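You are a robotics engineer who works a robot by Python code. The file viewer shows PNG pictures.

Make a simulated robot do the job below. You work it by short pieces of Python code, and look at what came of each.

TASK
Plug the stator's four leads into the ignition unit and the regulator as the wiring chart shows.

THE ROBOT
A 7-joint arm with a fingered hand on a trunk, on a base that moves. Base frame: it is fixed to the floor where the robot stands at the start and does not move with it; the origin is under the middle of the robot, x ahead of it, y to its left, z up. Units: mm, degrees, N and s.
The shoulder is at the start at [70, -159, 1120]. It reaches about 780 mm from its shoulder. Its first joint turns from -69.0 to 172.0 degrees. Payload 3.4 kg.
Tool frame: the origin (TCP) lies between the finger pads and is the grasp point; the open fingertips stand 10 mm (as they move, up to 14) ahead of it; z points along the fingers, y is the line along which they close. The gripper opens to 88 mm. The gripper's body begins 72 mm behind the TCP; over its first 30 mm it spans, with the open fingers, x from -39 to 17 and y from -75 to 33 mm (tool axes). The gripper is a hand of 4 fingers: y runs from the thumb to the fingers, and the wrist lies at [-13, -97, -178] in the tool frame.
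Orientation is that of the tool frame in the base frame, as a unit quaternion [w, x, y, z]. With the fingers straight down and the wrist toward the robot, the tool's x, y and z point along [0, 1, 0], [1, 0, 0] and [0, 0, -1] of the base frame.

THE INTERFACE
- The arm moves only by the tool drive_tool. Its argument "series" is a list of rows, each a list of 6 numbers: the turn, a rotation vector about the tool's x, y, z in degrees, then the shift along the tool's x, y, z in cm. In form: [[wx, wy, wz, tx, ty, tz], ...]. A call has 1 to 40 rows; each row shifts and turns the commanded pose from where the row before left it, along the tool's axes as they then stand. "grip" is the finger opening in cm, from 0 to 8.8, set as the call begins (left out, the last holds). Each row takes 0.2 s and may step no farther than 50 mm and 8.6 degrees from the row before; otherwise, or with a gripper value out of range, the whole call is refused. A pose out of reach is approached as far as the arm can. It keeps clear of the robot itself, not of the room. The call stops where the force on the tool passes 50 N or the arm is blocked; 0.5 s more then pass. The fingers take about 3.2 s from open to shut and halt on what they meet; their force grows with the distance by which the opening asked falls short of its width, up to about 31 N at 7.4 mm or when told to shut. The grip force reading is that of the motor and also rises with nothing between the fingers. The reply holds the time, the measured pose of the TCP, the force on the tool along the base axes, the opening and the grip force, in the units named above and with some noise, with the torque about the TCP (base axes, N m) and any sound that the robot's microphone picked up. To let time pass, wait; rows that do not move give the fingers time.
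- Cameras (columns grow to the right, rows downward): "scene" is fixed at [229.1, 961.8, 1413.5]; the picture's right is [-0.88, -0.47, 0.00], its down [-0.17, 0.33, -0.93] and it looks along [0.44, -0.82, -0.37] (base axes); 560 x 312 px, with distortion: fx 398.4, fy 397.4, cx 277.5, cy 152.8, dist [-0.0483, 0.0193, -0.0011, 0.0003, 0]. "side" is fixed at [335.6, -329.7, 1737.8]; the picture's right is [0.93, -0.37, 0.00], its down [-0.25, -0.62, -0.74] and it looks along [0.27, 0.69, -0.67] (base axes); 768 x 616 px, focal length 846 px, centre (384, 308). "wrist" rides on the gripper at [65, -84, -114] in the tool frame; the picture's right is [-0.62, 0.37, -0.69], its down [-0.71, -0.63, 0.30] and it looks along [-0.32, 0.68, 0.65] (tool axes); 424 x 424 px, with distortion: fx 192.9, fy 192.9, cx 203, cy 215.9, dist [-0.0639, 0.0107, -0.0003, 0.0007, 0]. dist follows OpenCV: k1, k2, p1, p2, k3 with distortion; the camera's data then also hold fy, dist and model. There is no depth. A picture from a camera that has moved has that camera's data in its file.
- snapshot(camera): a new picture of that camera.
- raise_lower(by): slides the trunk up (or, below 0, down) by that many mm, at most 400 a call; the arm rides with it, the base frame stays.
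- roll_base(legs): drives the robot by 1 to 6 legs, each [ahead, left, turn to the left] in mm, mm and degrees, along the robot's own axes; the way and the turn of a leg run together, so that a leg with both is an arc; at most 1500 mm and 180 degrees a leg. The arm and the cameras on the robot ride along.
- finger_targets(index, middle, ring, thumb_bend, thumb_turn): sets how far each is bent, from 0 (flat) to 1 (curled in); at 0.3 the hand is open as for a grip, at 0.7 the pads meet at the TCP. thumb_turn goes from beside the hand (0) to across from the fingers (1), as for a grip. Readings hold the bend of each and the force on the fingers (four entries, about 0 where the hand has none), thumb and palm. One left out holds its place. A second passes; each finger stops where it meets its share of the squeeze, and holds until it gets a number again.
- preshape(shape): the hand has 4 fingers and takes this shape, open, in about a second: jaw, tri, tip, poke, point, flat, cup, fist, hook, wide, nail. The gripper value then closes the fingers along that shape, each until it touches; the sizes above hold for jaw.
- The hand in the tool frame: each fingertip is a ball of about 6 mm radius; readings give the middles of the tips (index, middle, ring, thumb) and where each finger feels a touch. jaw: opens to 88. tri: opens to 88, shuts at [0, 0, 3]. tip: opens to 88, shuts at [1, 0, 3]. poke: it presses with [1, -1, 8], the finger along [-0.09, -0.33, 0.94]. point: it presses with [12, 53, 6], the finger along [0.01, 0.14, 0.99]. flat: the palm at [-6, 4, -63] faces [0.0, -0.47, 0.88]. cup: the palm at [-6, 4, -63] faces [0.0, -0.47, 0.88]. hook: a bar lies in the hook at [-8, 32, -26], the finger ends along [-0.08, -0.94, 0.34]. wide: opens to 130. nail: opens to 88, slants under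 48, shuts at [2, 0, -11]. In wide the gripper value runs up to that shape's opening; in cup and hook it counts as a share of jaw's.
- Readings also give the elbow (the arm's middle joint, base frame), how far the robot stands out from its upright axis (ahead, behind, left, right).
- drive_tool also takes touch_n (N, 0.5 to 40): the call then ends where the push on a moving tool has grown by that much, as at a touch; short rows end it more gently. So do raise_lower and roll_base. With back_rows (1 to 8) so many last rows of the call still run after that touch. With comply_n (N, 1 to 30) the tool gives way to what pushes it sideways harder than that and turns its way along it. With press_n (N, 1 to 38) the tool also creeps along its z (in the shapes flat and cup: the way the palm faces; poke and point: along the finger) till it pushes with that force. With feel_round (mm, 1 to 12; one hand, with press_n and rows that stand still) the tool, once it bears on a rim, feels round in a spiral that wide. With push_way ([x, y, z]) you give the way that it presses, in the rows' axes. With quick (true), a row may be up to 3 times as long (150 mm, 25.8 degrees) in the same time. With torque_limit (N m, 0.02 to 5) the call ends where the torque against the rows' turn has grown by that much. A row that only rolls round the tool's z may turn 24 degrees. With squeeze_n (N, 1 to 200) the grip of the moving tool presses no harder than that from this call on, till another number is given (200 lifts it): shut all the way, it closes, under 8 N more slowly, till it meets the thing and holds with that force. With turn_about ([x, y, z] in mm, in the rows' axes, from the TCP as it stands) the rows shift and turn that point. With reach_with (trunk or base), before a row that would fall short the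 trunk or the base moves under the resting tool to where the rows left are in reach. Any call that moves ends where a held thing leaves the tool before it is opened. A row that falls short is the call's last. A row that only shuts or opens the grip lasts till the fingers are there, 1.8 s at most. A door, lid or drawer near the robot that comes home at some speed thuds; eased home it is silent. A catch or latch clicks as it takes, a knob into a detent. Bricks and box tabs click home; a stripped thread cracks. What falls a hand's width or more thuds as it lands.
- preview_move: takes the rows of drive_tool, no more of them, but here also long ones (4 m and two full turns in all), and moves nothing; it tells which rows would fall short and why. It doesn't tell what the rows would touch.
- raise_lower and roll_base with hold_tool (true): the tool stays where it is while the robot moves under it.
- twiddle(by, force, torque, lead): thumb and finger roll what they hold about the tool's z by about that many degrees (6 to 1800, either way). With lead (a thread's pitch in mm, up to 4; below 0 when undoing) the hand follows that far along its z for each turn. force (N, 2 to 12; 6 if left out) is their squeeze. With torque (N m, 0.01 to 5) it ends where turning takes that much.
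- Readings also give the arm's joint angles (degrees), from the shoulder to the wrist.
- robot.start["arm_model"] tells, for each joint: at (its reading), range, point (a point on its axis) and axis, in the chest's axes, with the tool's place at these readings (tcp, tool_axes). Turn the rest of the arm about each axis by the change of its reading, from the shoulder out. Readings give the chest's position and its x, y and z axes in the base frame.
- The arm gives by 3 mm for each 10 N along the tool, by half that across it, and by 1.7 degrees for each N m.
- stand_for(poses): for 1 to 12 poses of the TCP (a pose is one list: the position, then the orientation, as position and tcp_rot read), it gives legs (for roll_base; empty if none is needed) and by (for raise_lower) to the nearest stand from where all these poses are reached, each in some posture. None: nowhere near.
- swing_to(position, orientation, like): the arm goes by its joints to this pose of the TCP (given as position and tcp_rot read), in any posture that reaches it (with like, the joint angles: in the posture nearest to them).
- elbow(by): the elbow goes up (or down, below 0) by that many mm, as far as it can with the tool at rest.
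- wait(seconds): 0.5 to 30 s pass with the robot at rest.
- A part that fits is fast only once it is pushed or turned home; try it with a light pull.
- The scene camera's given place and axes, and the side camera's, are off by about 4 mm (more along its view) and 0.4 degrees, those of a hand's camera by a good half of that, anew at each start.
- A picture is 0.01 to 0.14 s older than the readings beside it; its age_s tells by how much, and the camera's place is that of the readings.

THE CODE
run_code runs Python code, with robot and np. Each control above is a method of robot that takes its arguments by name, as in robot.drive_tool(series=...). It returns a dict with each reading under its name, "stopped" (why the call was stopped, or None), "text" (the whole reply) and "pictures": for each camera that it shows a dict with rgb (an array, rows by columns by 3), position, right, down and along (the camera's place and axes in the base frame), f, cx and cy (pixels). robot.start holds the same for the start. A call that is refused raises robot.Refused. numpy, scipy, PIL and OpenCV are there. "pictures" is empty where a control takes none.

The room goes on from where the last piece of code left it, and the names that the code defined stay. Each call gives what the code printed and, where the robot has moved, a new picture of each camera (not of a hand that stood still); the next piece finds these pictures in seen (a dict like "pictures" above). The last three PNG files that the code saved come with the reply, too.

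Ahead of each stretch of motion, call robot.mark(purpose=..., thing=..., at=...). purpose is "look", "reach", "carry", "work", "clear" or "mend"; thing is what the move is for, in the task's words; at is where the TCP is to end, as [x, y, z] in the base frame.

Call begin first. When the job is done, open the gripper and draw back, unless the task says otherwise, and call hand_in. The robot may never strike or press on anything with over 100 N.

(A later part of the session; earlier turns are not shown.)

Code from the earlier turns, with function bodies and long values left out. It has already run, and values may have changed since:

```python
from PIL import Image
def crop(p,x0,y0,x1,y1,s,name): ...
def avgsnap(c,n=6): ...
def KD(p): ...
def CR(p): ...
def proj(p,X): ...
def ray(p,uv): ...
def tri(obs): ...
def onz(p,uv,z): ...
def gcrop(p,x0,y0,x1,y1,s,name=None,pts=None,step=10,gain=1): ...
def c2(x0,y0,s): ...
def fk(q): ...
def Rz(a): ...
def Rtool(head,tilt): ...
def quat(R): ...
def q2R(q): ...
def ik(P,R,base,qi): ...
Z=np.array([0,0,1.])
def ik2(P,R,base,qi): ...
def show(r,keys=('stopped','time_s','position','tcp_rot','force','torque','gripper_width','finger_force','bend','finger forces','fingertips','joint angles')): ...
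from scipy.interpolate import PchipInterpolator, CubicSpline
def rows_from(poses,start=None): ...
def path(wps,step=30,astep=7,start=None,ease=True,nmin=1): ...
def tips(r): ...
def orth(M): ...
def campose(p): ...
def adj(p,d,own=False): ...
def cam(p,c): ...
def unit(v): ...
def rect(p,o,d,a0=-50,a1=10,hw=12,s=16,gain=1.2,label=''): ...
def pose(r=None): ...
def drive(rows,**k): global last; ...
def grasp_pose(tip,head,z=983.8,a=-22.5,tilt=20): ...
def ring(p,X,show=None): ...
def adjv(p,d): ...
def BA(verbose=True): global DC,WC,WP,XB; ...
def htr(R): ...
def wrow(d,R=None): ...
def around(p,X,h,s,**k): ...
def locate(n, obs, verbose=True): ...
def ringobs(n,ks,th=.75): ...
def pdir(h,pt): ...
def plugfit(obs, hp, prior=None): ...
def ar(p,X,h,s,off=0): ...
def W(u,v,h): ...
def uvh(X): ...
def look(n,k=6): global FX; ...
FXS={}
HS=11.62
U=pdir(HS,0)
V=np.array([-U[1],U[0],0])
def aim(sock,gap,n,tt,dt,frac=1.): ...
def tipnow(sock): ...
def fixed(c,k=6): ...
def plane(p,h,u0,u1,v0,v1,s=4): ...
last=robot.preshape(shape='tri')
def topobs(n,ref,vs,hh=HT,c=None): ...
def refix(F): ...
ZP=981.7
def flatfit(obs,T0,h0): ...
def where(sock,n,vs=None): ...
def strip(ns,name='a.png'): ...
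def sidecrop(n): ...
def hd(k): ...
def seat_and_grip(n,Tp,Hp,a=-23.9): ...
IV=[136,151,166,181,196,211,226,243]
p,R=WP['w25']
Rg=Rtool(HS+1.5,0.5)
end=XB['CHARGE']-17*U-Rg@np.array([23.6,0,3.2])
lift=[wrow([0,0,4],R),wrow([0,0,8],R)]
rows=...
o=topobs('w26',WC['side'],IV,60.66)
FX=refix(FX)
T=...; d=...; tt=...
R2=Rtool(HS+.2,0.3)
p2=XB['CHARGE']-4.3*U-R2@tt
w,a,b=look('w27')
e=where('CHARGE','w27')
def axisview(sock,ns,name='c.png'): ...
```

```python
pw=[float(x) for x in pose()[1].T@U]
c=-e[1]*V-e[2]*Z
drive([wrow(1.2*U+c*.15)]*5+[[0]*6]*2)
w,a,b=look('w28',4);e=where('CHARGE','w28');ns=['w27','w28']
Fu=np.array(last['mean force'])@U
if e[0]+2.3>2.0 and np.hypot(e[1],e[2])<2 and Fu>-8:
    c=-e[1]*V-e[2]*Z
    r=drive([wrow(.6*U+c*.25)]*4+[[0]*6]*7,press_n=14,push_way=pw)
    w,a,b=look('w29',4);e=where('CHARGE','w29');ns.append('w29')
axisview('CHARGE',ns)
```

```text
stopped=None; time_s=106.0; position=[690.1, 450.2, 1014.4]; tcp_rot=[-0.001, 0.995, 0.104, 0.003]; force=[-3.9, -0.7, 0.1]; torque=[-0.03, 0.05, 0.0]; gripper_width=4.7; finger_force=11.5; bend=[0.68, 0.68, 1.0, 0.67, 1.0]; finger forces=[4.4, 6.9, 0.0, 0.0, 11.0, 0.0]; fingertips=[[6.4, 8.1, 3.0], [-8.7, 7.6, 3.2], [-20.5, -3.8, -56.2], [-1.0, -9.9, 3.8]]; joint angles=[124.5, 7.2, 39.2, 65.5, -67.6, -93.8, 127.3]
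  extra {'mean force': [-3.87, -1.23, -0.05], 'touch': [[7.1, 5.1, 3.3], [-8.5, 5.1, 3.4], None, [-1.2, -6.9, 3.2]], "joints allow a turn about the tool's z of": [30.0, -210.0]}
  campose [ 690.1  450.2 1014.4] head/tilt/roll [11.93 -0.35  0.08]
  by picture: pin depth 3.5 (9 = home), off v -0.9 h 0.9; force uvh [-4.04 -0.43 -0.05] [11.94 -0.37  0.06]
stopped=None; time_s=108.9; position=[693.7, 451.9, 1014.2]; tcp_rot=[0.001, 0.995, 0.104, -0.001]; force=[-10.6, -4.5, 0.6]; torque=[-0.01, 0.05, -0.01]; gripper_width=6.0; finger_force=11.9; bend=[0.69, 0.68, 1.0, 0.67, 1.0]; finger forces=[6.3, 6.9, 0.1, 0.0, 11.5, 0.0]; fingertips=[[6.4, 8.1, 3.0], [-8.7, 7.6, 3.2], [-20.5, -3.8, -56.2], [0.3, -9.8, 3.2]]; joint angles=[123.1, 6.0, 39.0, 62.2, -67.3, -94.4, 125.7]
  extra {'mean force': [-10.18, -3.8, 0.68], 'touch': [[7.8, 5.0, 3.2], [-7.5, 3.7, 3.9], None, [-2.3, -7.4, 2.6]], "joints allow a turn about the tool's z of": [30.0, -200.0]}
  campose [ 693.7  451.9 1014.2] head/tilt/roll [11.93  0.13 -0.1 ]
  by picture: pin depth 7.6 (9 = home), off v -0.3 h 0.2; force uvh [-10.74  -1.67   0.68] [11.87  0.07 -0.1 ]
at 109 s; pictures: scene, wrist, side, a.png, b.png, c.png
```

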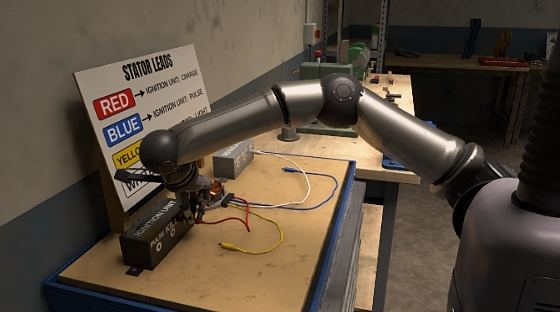

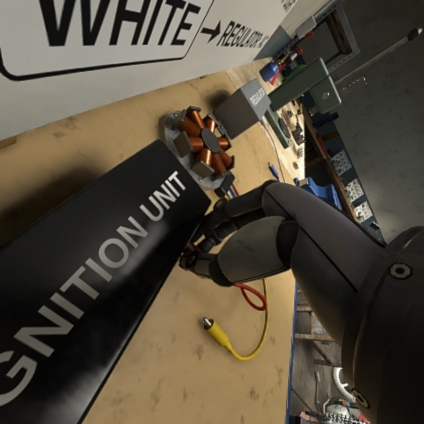

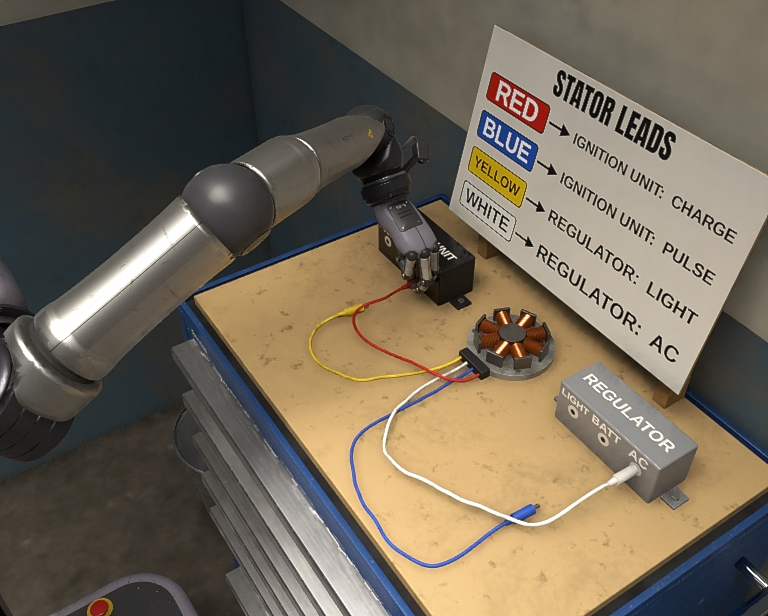

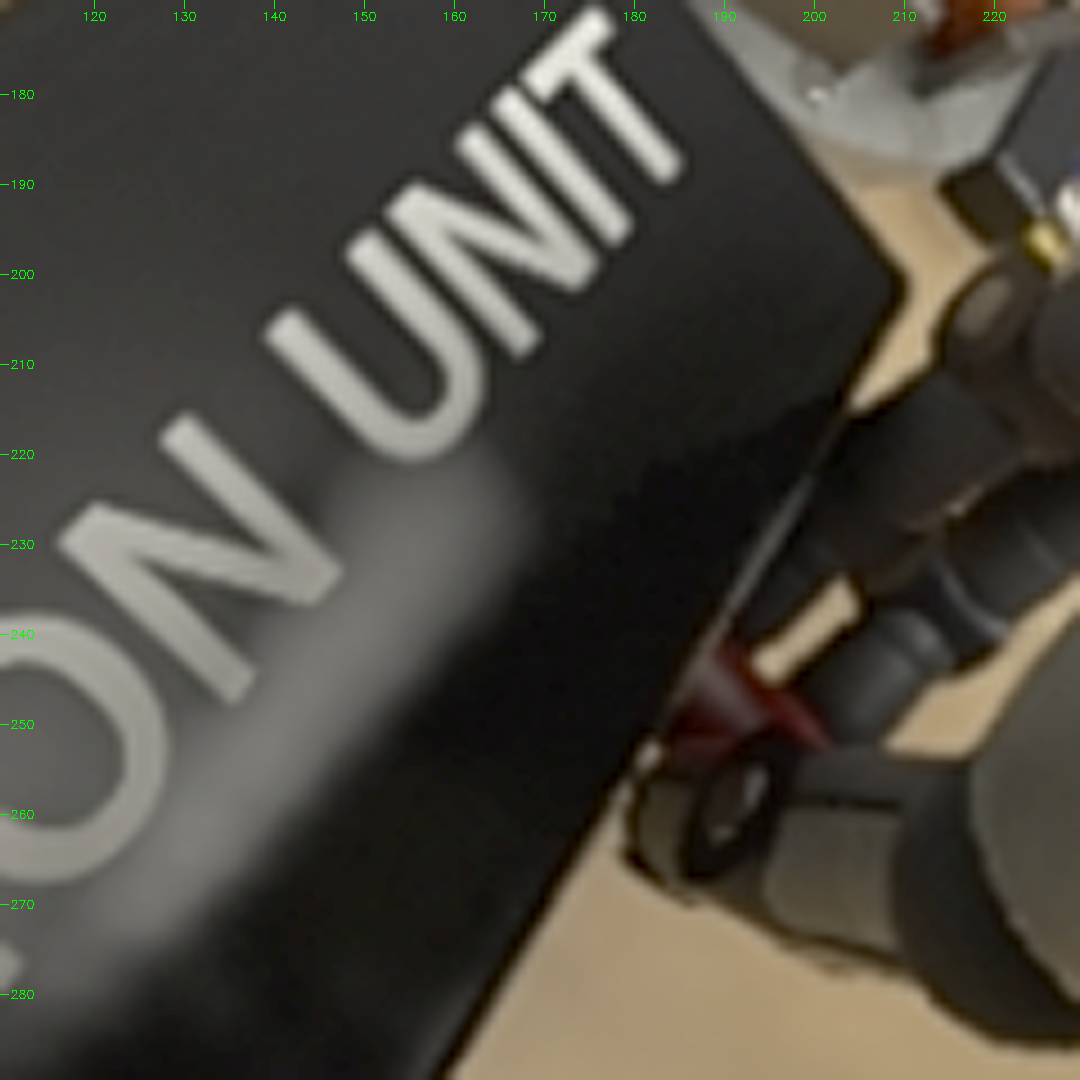

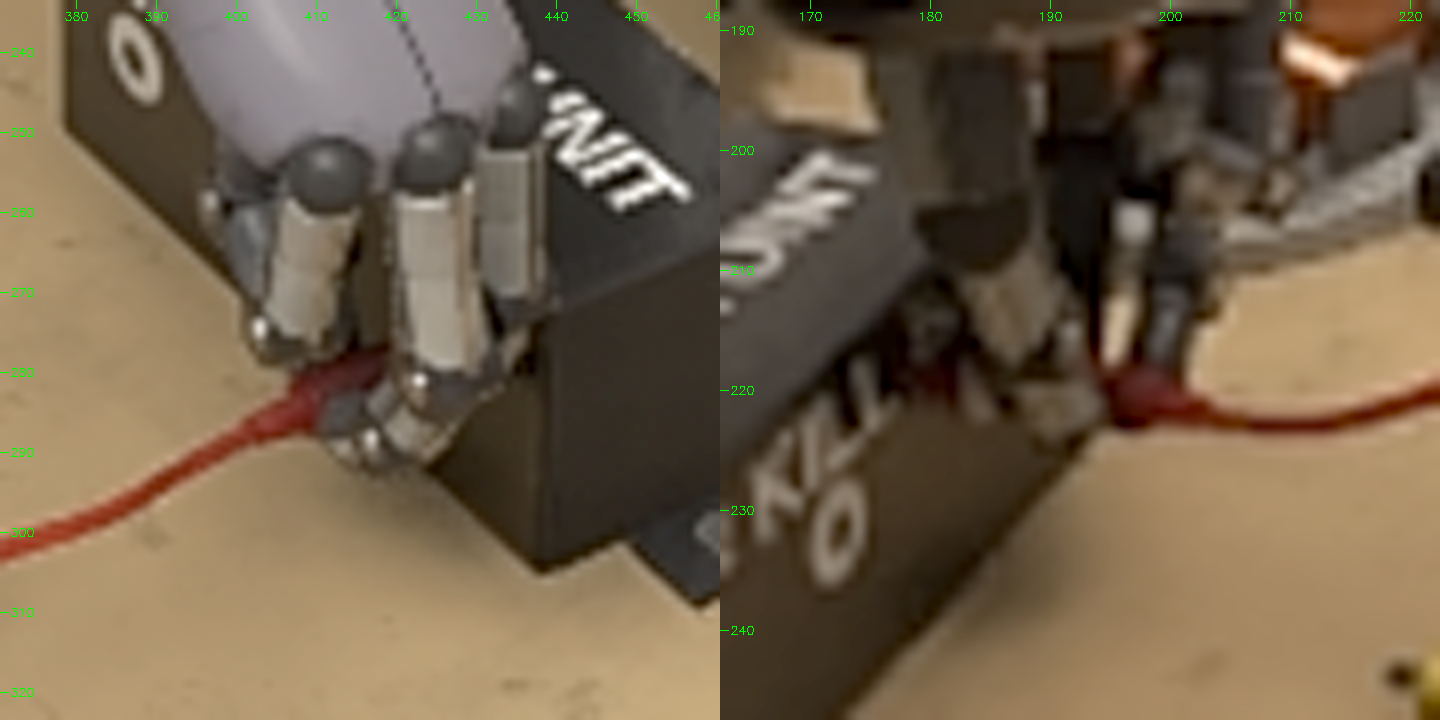

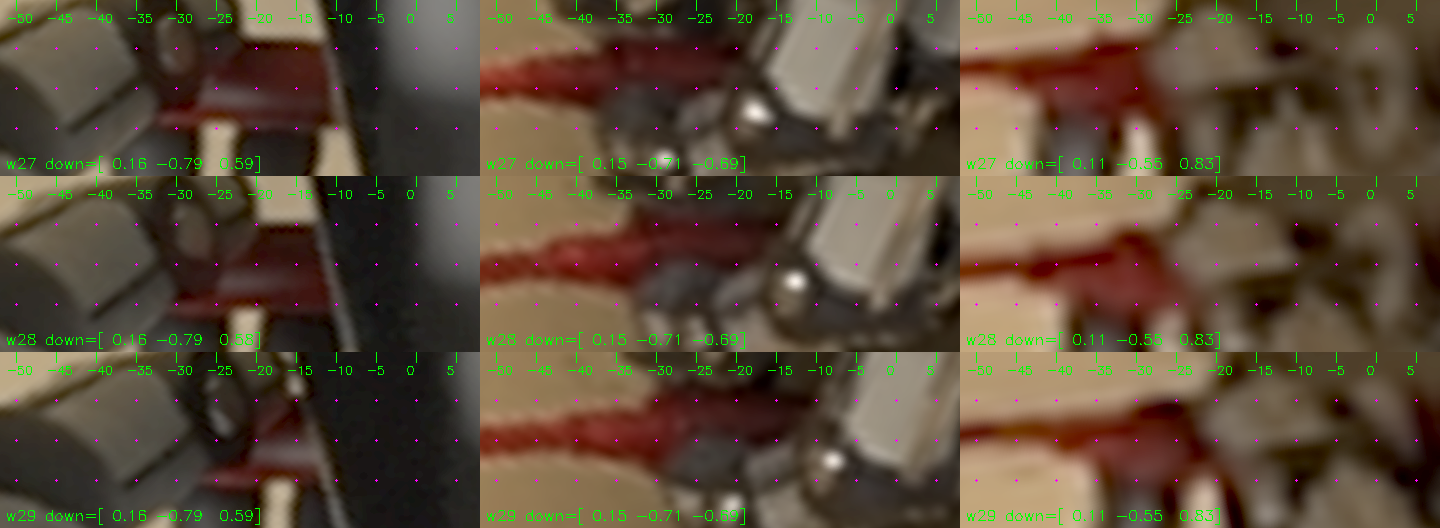

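```python
r=drive([wrow(.6*U-.12*V)]*4+[[0]*6]*3,press_n=15,push_way=pw)
w,a,b=look('w30',4);e=where('CHARGE','w30');ns=['w29','w30']
if 'snap' in str(r.get('heard')):
    robot.mark(purpose='work',thing="the red lead's plug, a light pull to check it",at=WP['w30'][0].tolist())
    r=drive([wrow(-.25*V)]*4+[[0]*6]*3,press_n=3,push_way=[-x for x in pw])
    w,a,b=look('w31',4);e=where('CHARGE','w31');ns.append('w31')
axisview('CHARGE',ns)
```

```text
stopped=None; time_s=110.5; position=[697.3, 452.3, 1013.2]; tcp_rot=[0.0, 0.995, 0.103, 0.0]; force=[-11.8, -2.9, 0.1]; torque=[-0.02, -0.01, -0.02]; gripper_width=4.9; finger_force=12.1; bend=[0.69, 0.68, 1.0, 0.68, 1.0]; finger forces=[8.1, 6.0, 0.0, 0.0, 10.8, 0.1]; fingertips=[[6.4, 8.1, 3.0], [-8.8, 7.7, 4.4], [-20.5, -3.8, -56.2], [-0.3, -11.4, 3.1]]; joint angles=[122.4, 5.5, 38.8, 60.5, -67.3, -94.6, 124.9]
  extra {'mean force': [-11.25, -2.69, -0.1], 'touch': [[7.4, 4.9, 3.0], [-9.4, 3.3, 3.9], None, [0.1, -7.4, 4.3]], "joints allow a turn about the tool's z of": [30.0, -200.0], 'heard': 'snap'}
  campose [ 697.3  452.3 1013.2] head/tilt/roll [11.82  0.    0.  ]
  by picture: pin depth 11.3 (9 = home), off v -0.4 h 0.1; force uvh [-11.56  -0.37  -0.1 ] [11.8  -0.03 -0.03]
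stopped=None; time_s=112.3; position=[693.1, 451.5, 1013.4]; tcp_rot=[-0.001, 0.995, 0.104, 0.002]; force=[2.3, 2.3, 0.7]; torque=[-0.01, -0.05, 0.08]; gripper_width=5.0; finger_force=12.1; bend=[0.69, 0.68, 1.0, 0.68, 1.0]; finger forces=[5.1, 4.8, 0.0, 0.0, 11.9, 0.0]; fingertips=[[7.2, 8.1, 3.2], [-8.8, 7.7, 4.4], [-20.5, -3.8, -56.2], [2.1, -10.5, 3.1]]; joint angles=[124.3, 6.6, 38.6, 64.4, -67.1, -93.6, 126.7]
  extra {'mean force': [2.34, 1.63, 0.94], 'touch': [[8.1, 5.1, 2.8], [-7.4, 3.8, 3.3], None, [3.0, -6.4, 3.8]], "joints allow a turn about the tool's z of": [30.0, -210.0]}
  campose [ 693.1  451.5 1013.4] head/tilt/roll [11.93 -0.24  0.09]
  by picture: pin depth 7.8 (9 = home), off v -0.1 h -0.2; force uvh [2.62 1.13 0.94] [11.94 -0.25  0.02]
at 112 s; pictures: scene, wrist, side, a.png, b.png, c.png
```

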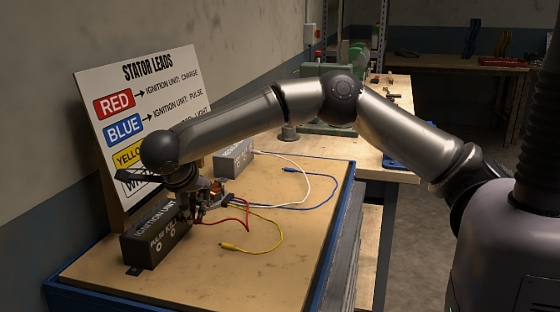

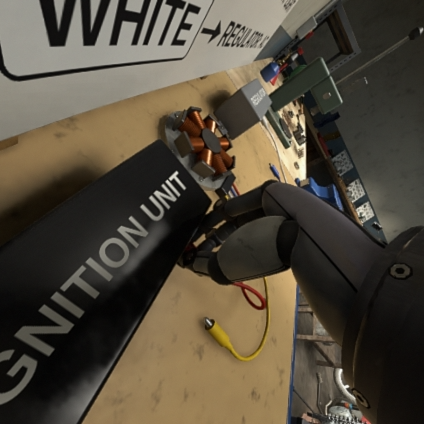

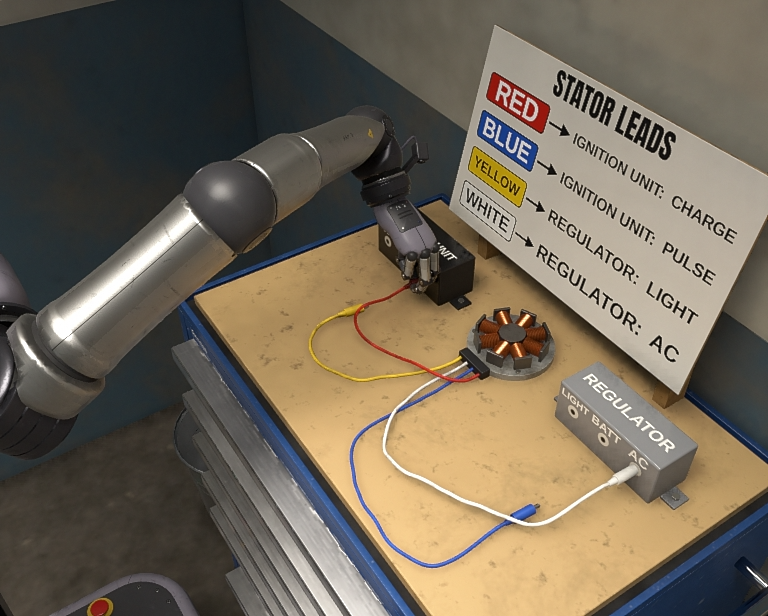

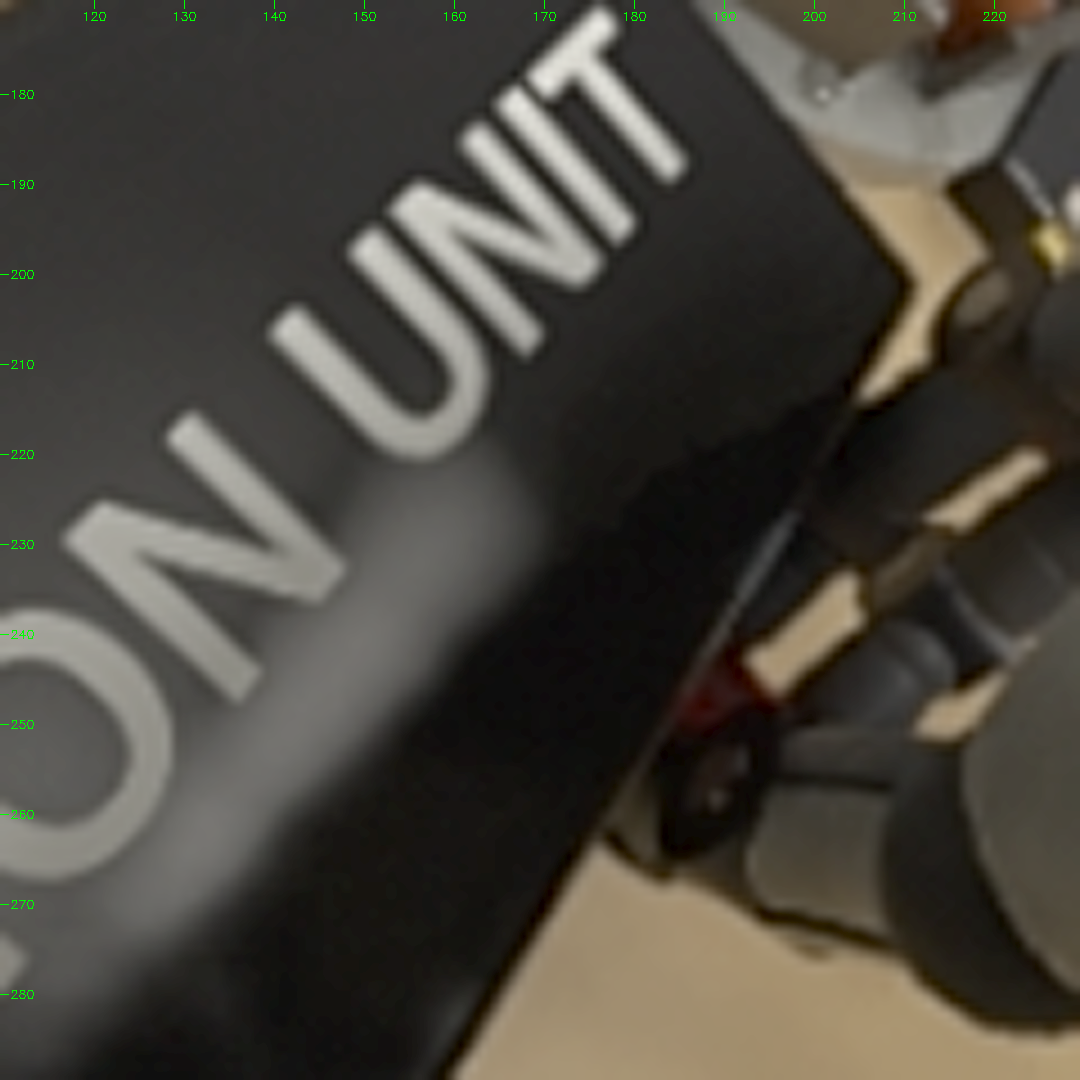

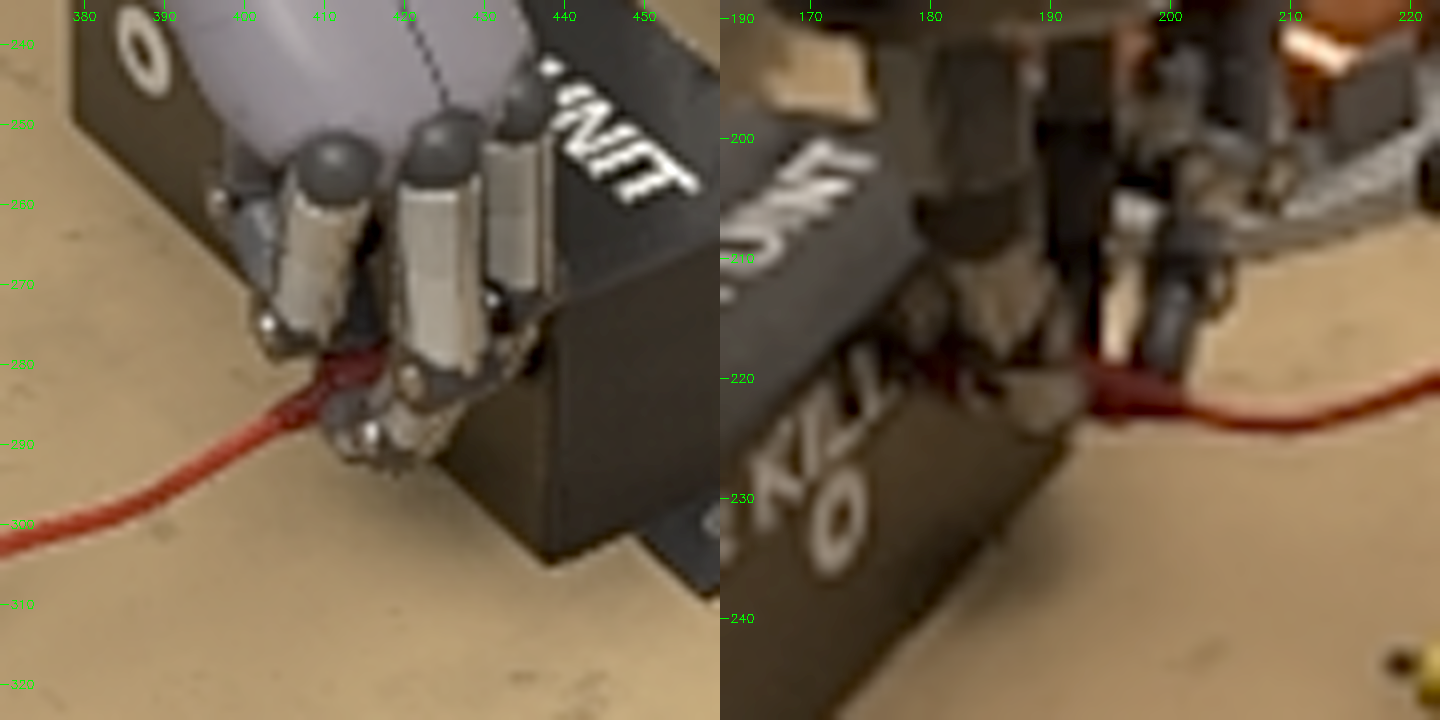

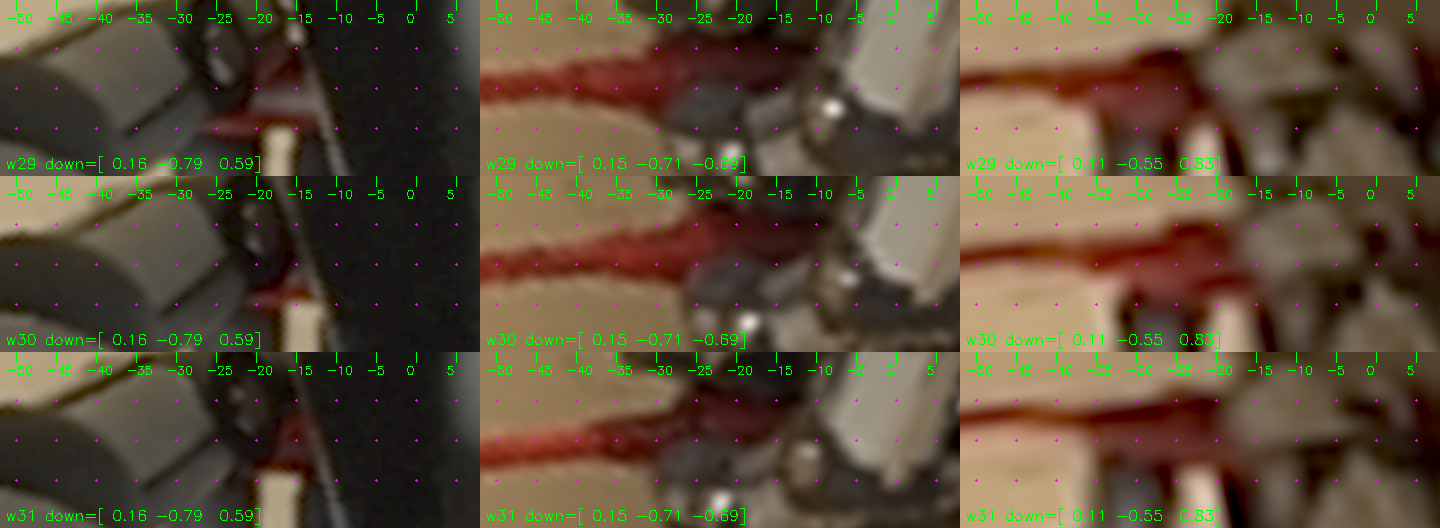

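```python
FX={c:dict(WC[c],rgb=avgsnap(c,6)['rgb']) for c in('side','scene')}
gcrop(FX['side'],295,270,495,400,6,'a.png');gcrop(FX['scene'],190,185,295,265,11,'b.png',gain=1.2)
gcrop(FX['scene'],235,140,345,215,11,'c.png',gain=1.0)
```

```text
at 112 s; pictures: a.png, b.png, c.png
```

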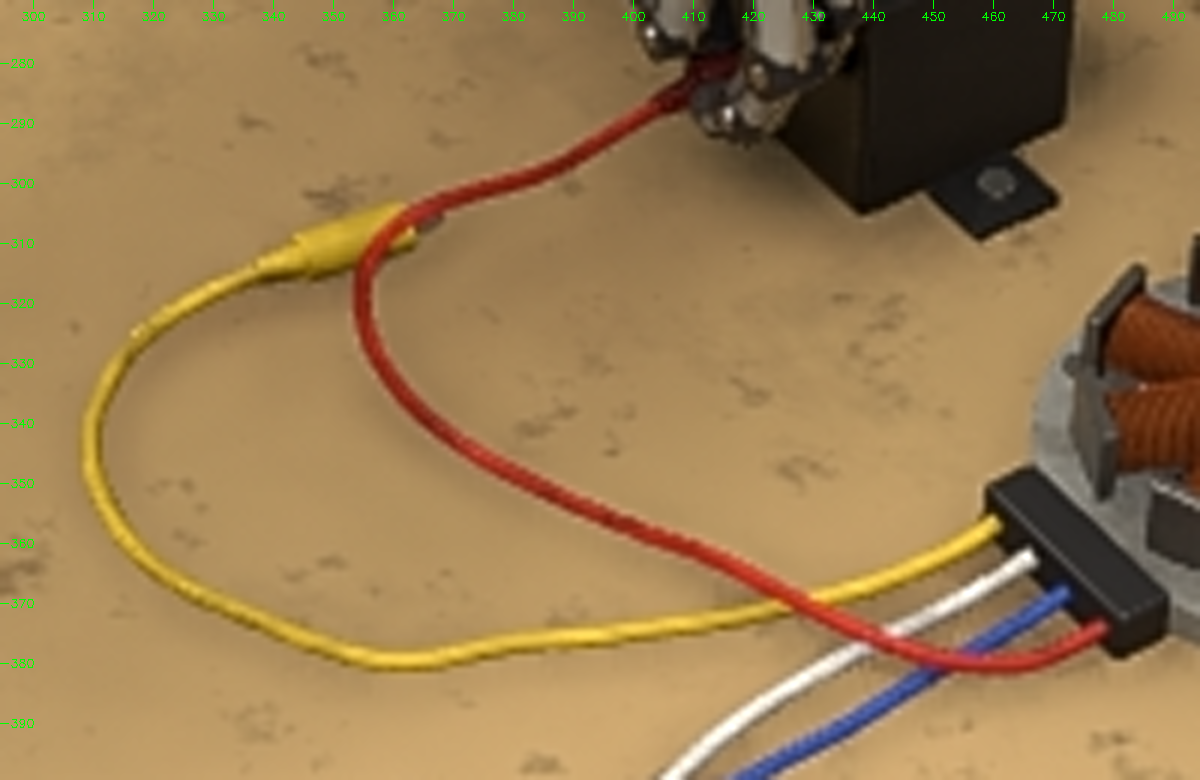

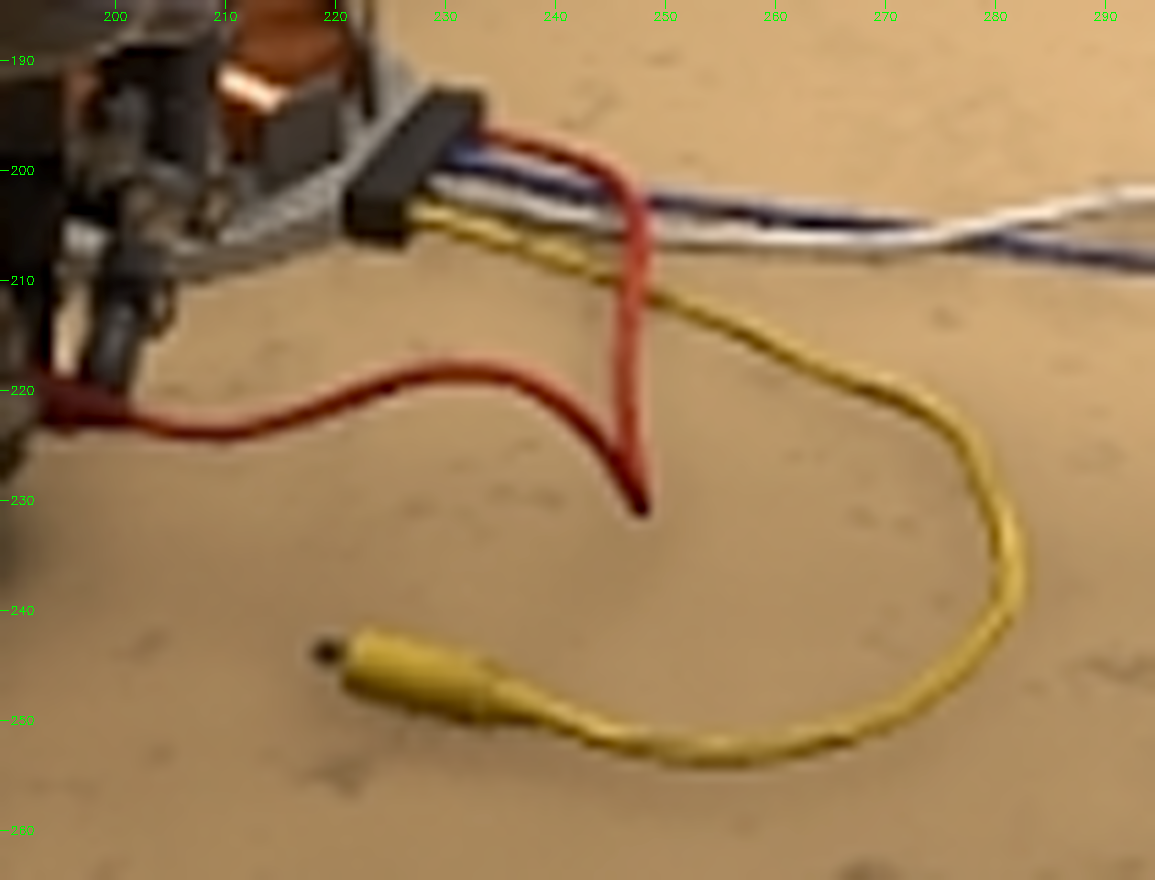

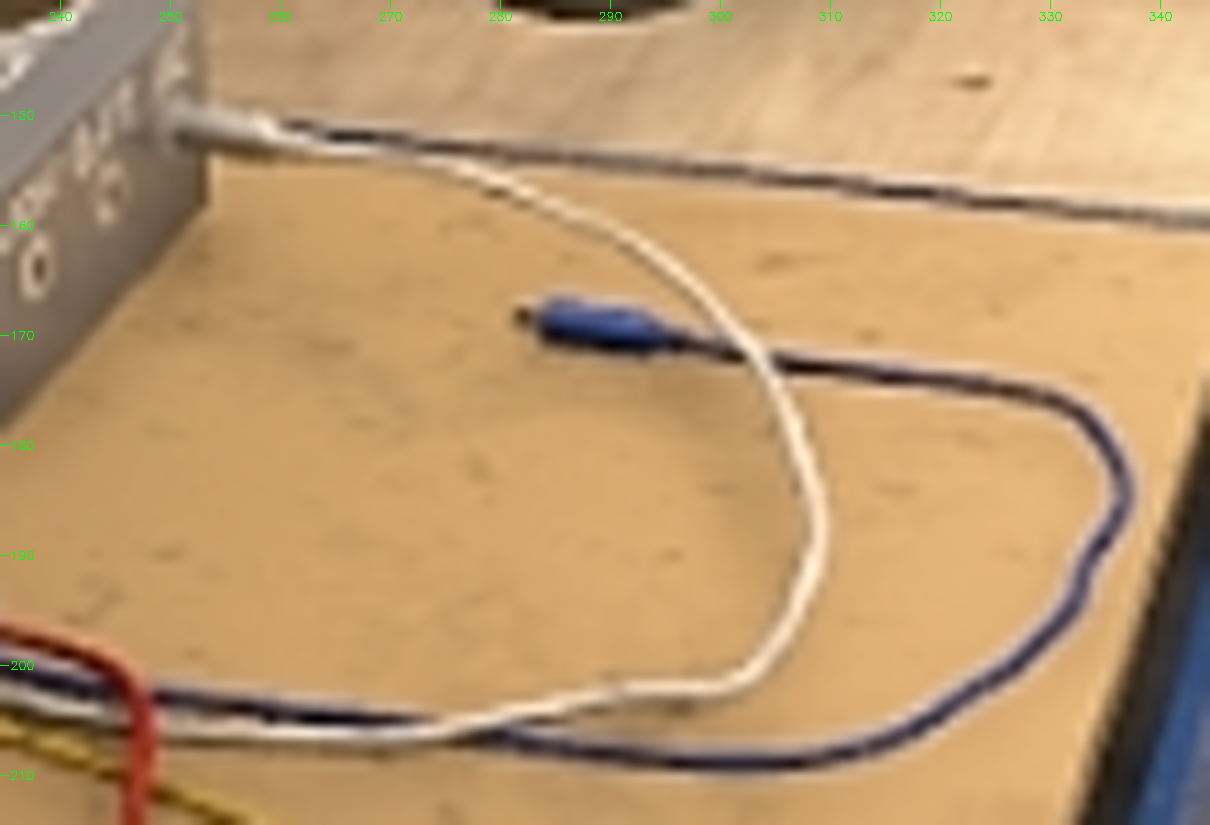

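```python
def dense(P,n=400):
    P=np.array(P,float);s=np.r_[0,np.cumsum(np.linalg.norm(np.diff(P,axis=0),axis=1))];return CubicSpline(s,P)(np.linspace(0,s[-1],n))
def curve3(sidepts,scenepts):
    C=dense(scenepts);out=[]
    for uv in sidepts:
        hs=np.arange(0,90,.5);X=np.array([onz(WC['side'],uv,977+h) for h in hs]);q=proj(WC['scene'],X)
        D=np.linalg.norm(q[:,None]-C[None],axis=2).min(1);i=D.argmin();out.append(X[i]);print(np.round(uv),uvh(X[i]).round(),D[i].round(1))
    return np.array(out)
a=c2(295,270,6);b=c2(190,185,11)
RC=curve3([a(*p) for p in[(640,115),(560,165),(480,188),(420,210),(375,250),(362,305),(385,375),(450,437),(560,497),(700,552),(830,618)]],[b(*p) for p in[(110,412),(210,433),(300,415),(380,385),(450,372),(520,380),(580,425),(620,475),(643,512),(630,440),(628,340),(640,230),(620,180),(560,150),(480,135)]])
b=c2(235,140,11)
WCB=curve3([(600,488),(580,502),(560,516),(545,523),(530,524),(515,520),(490,513),(460,501),(430,485),(400,467),(386,445),(390,418)],[b(*p) for p in[(280,138),(370,146),(450,162),(540,200),(630,240),(700,295),(760,360),(800,440),(822,520),(805,600),(750,675),(700,690),(600,695),(450,730)]])
print(uvh(XB['B_tip']),uvh(XB['B_tail']),uvh(XB['Y_tip']),uvh(XB['Y_tail']),hd('Y'),hd('B'))
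```

```text
[401. 289.] [ -8. 144.  30.] 0.1
[388. 297.] [-33. 137.  33.] 0.1
[374. 301.] [-76. 103.  72.] 0.1
[364. 304.] [-73. 132.  44.] 0.1
[357. 311.] [-84. 132.  37.] 0.0
[355. 320.] [-90. 129.  26.] 0.2
[359. 332.] [-90. 119.  14.] 0.0
[370. 342.] [-83. 105.   4.] 0.1
[388. 352.] [-72.  79.   1.] 0.1
[411. 362.] [-60.  44.   8.] 0.1
[433. 372.] [-49.  13.   9.] 0.1
[600 488] [ -16. -236.   33.] 0.1
[580 502] [ -43. -236.   30.] 0.1
[560 516] [ -68. -234.   22.] 0.0
[545 523] [ -84. -231.   19.] 0.1
[530 524] [ -97. -222.   17.] 0.0
[515 520] [-107. -210.   17.] 0.1
[490 513] [-123. -189.   17.] 0.1
[460 501] [-140. -160.   17.] 0.1
[430 485] [-154. -127.   18.] 0.1
[400 467] [-167.  -88.   16.] 0.0
[386 445] [-171.  -67.   34.] 0.1
[390 418] [-161.  -59.   66.] 0.0
[ -68.5  -203.75    4.81] [-111.42 -200.86    4.52] [-48.43 165.81   4.89] [-90.88 171.01   4.75] 4.634586446726008 7.761768132133414
at 112 s; pictures: none, as the robot has not moved
```

```python
TY=XB['Y_tip'].copy();HY=hd('Y')
p,R=WP['w31']
robot.mark(purpose='clear',thing="the red lead's plug",at=(p+28*Z-8*U).tolist())
drive([[0]*6]*3,grip=2.5)
gp,gR=grasp_pose(TY,HY,z=ZP+.5,a=-23.9,tilt=0)
robot.mark(purpose='reach',thing="the yellow lead's plug",at=gp.tolist())
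rows=path([(p+27*Z-6*U,R),(W(-35,170,72),Rtool(8,0)),(gp+36*Z+9*V,gR),(gp+14*Z+4*V,gR),(gp+[0,0,4],gR)],step=14,start=(p-1.5*U,R))
print(len(rows),robot.preview_move(series=rows)['text'])
drive(rows);print(gp)
w,a,b=look('w32')
locate('w32',topobs('w32',WC['side'],IV,60.66)+ringobs('w32',('KILL',)))
FX=refix(FX)
Image.fromarray(np.vstack([rect(WC['w32'],TY,pdir(HY,0),a0=-55,hw=10,gain=1.4),rect(FX['scene'],XB['CHARGE'],U,a0=-55,hw=10),rect(FX['side'],XB['CHARGE'],U,a0=-55,hw=10)])).save('c.png')
```

```text
stopped=None; time_s=113.9; position=[692.9, 451.6, 1014.1]; tcp_rot=[-0.001, 0.995, 0.103, 0.001]; force=[-0.1, 0.0, 0.4]; torque=[0.02, 0.0, 0.01]; gripper_width=26.5; finger_force=0.1; bend=[0.59, 0.59, 0.95, 0.58, 1.0]; finger forces=[0.0, 0.0, 0.0, 0.0, 0.0, 0.0]; fingertips=[[7.3, 18.6, 3.3], [-7.6, 17.8, 2.4], [-21.4, -5.7, -46.4], [-0.2, -19.4, 2.5]]; joint angles=[124.2, 6.6, 38.6, 64.4, -67.1, -93.7, 126.7]
  extra {'mean force': [0.67, 0.5, 0.29], "joints allow a turn about the tool's z of": [30.0, -210.0]}
  campose [ 692.9  451.6 1014.1] head/tilt/roll [11.82 -0.13  0.1 ]
14 every row is in reach
fingertips at the last pose, as now bent (base frame): [[612.0, 442.0, 986.0], [597.0, 441.0, 986.0], [582.0, 464.0, 1036.0], [602.0, 478.0, 987.0]]
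stopped=None; time_s=117.3; position=[603.0, 458.9, 989.3]; tcp_rot=[0.003, 0.999, 0.04, -0.002]; force=[-0.2, 0.6, 1.4]; torque=[-0.07, -0.01, 0.01]; gripper_width=26.5; finger_force=0.1; bend=[0.59, 0.59, 0.95, 0.58, 1.0]; finger forces=[0.0, 0.0, 0.0, 0.0, 0.1, 0.0]; fingertips=[[7.3, 18.6, 3.3], [-7.6, 17.8, 2.4], [-21.4, -5.7, -46.4], [-0.2, -19.4, 2.5]]; joint angles=[131.8, 8.4, 39.3, 87.8, -60.1, -92.0, 148.3]
  extra {"joints allow a turn about the tool's z of": [80.0, -310.0]}
  campose [603.  458.9 989.3] head/tilt/roll [ 4.59  0.24 -0.33]
[603.37 459.93 985.2 ]
w32 [602.27 460.1  988.86] [ 4.62  0.17 -0.36] res [-0.3  0.3]
at 117 s; pictures: scene, wrist, side, a.png, b.png, c.png
```

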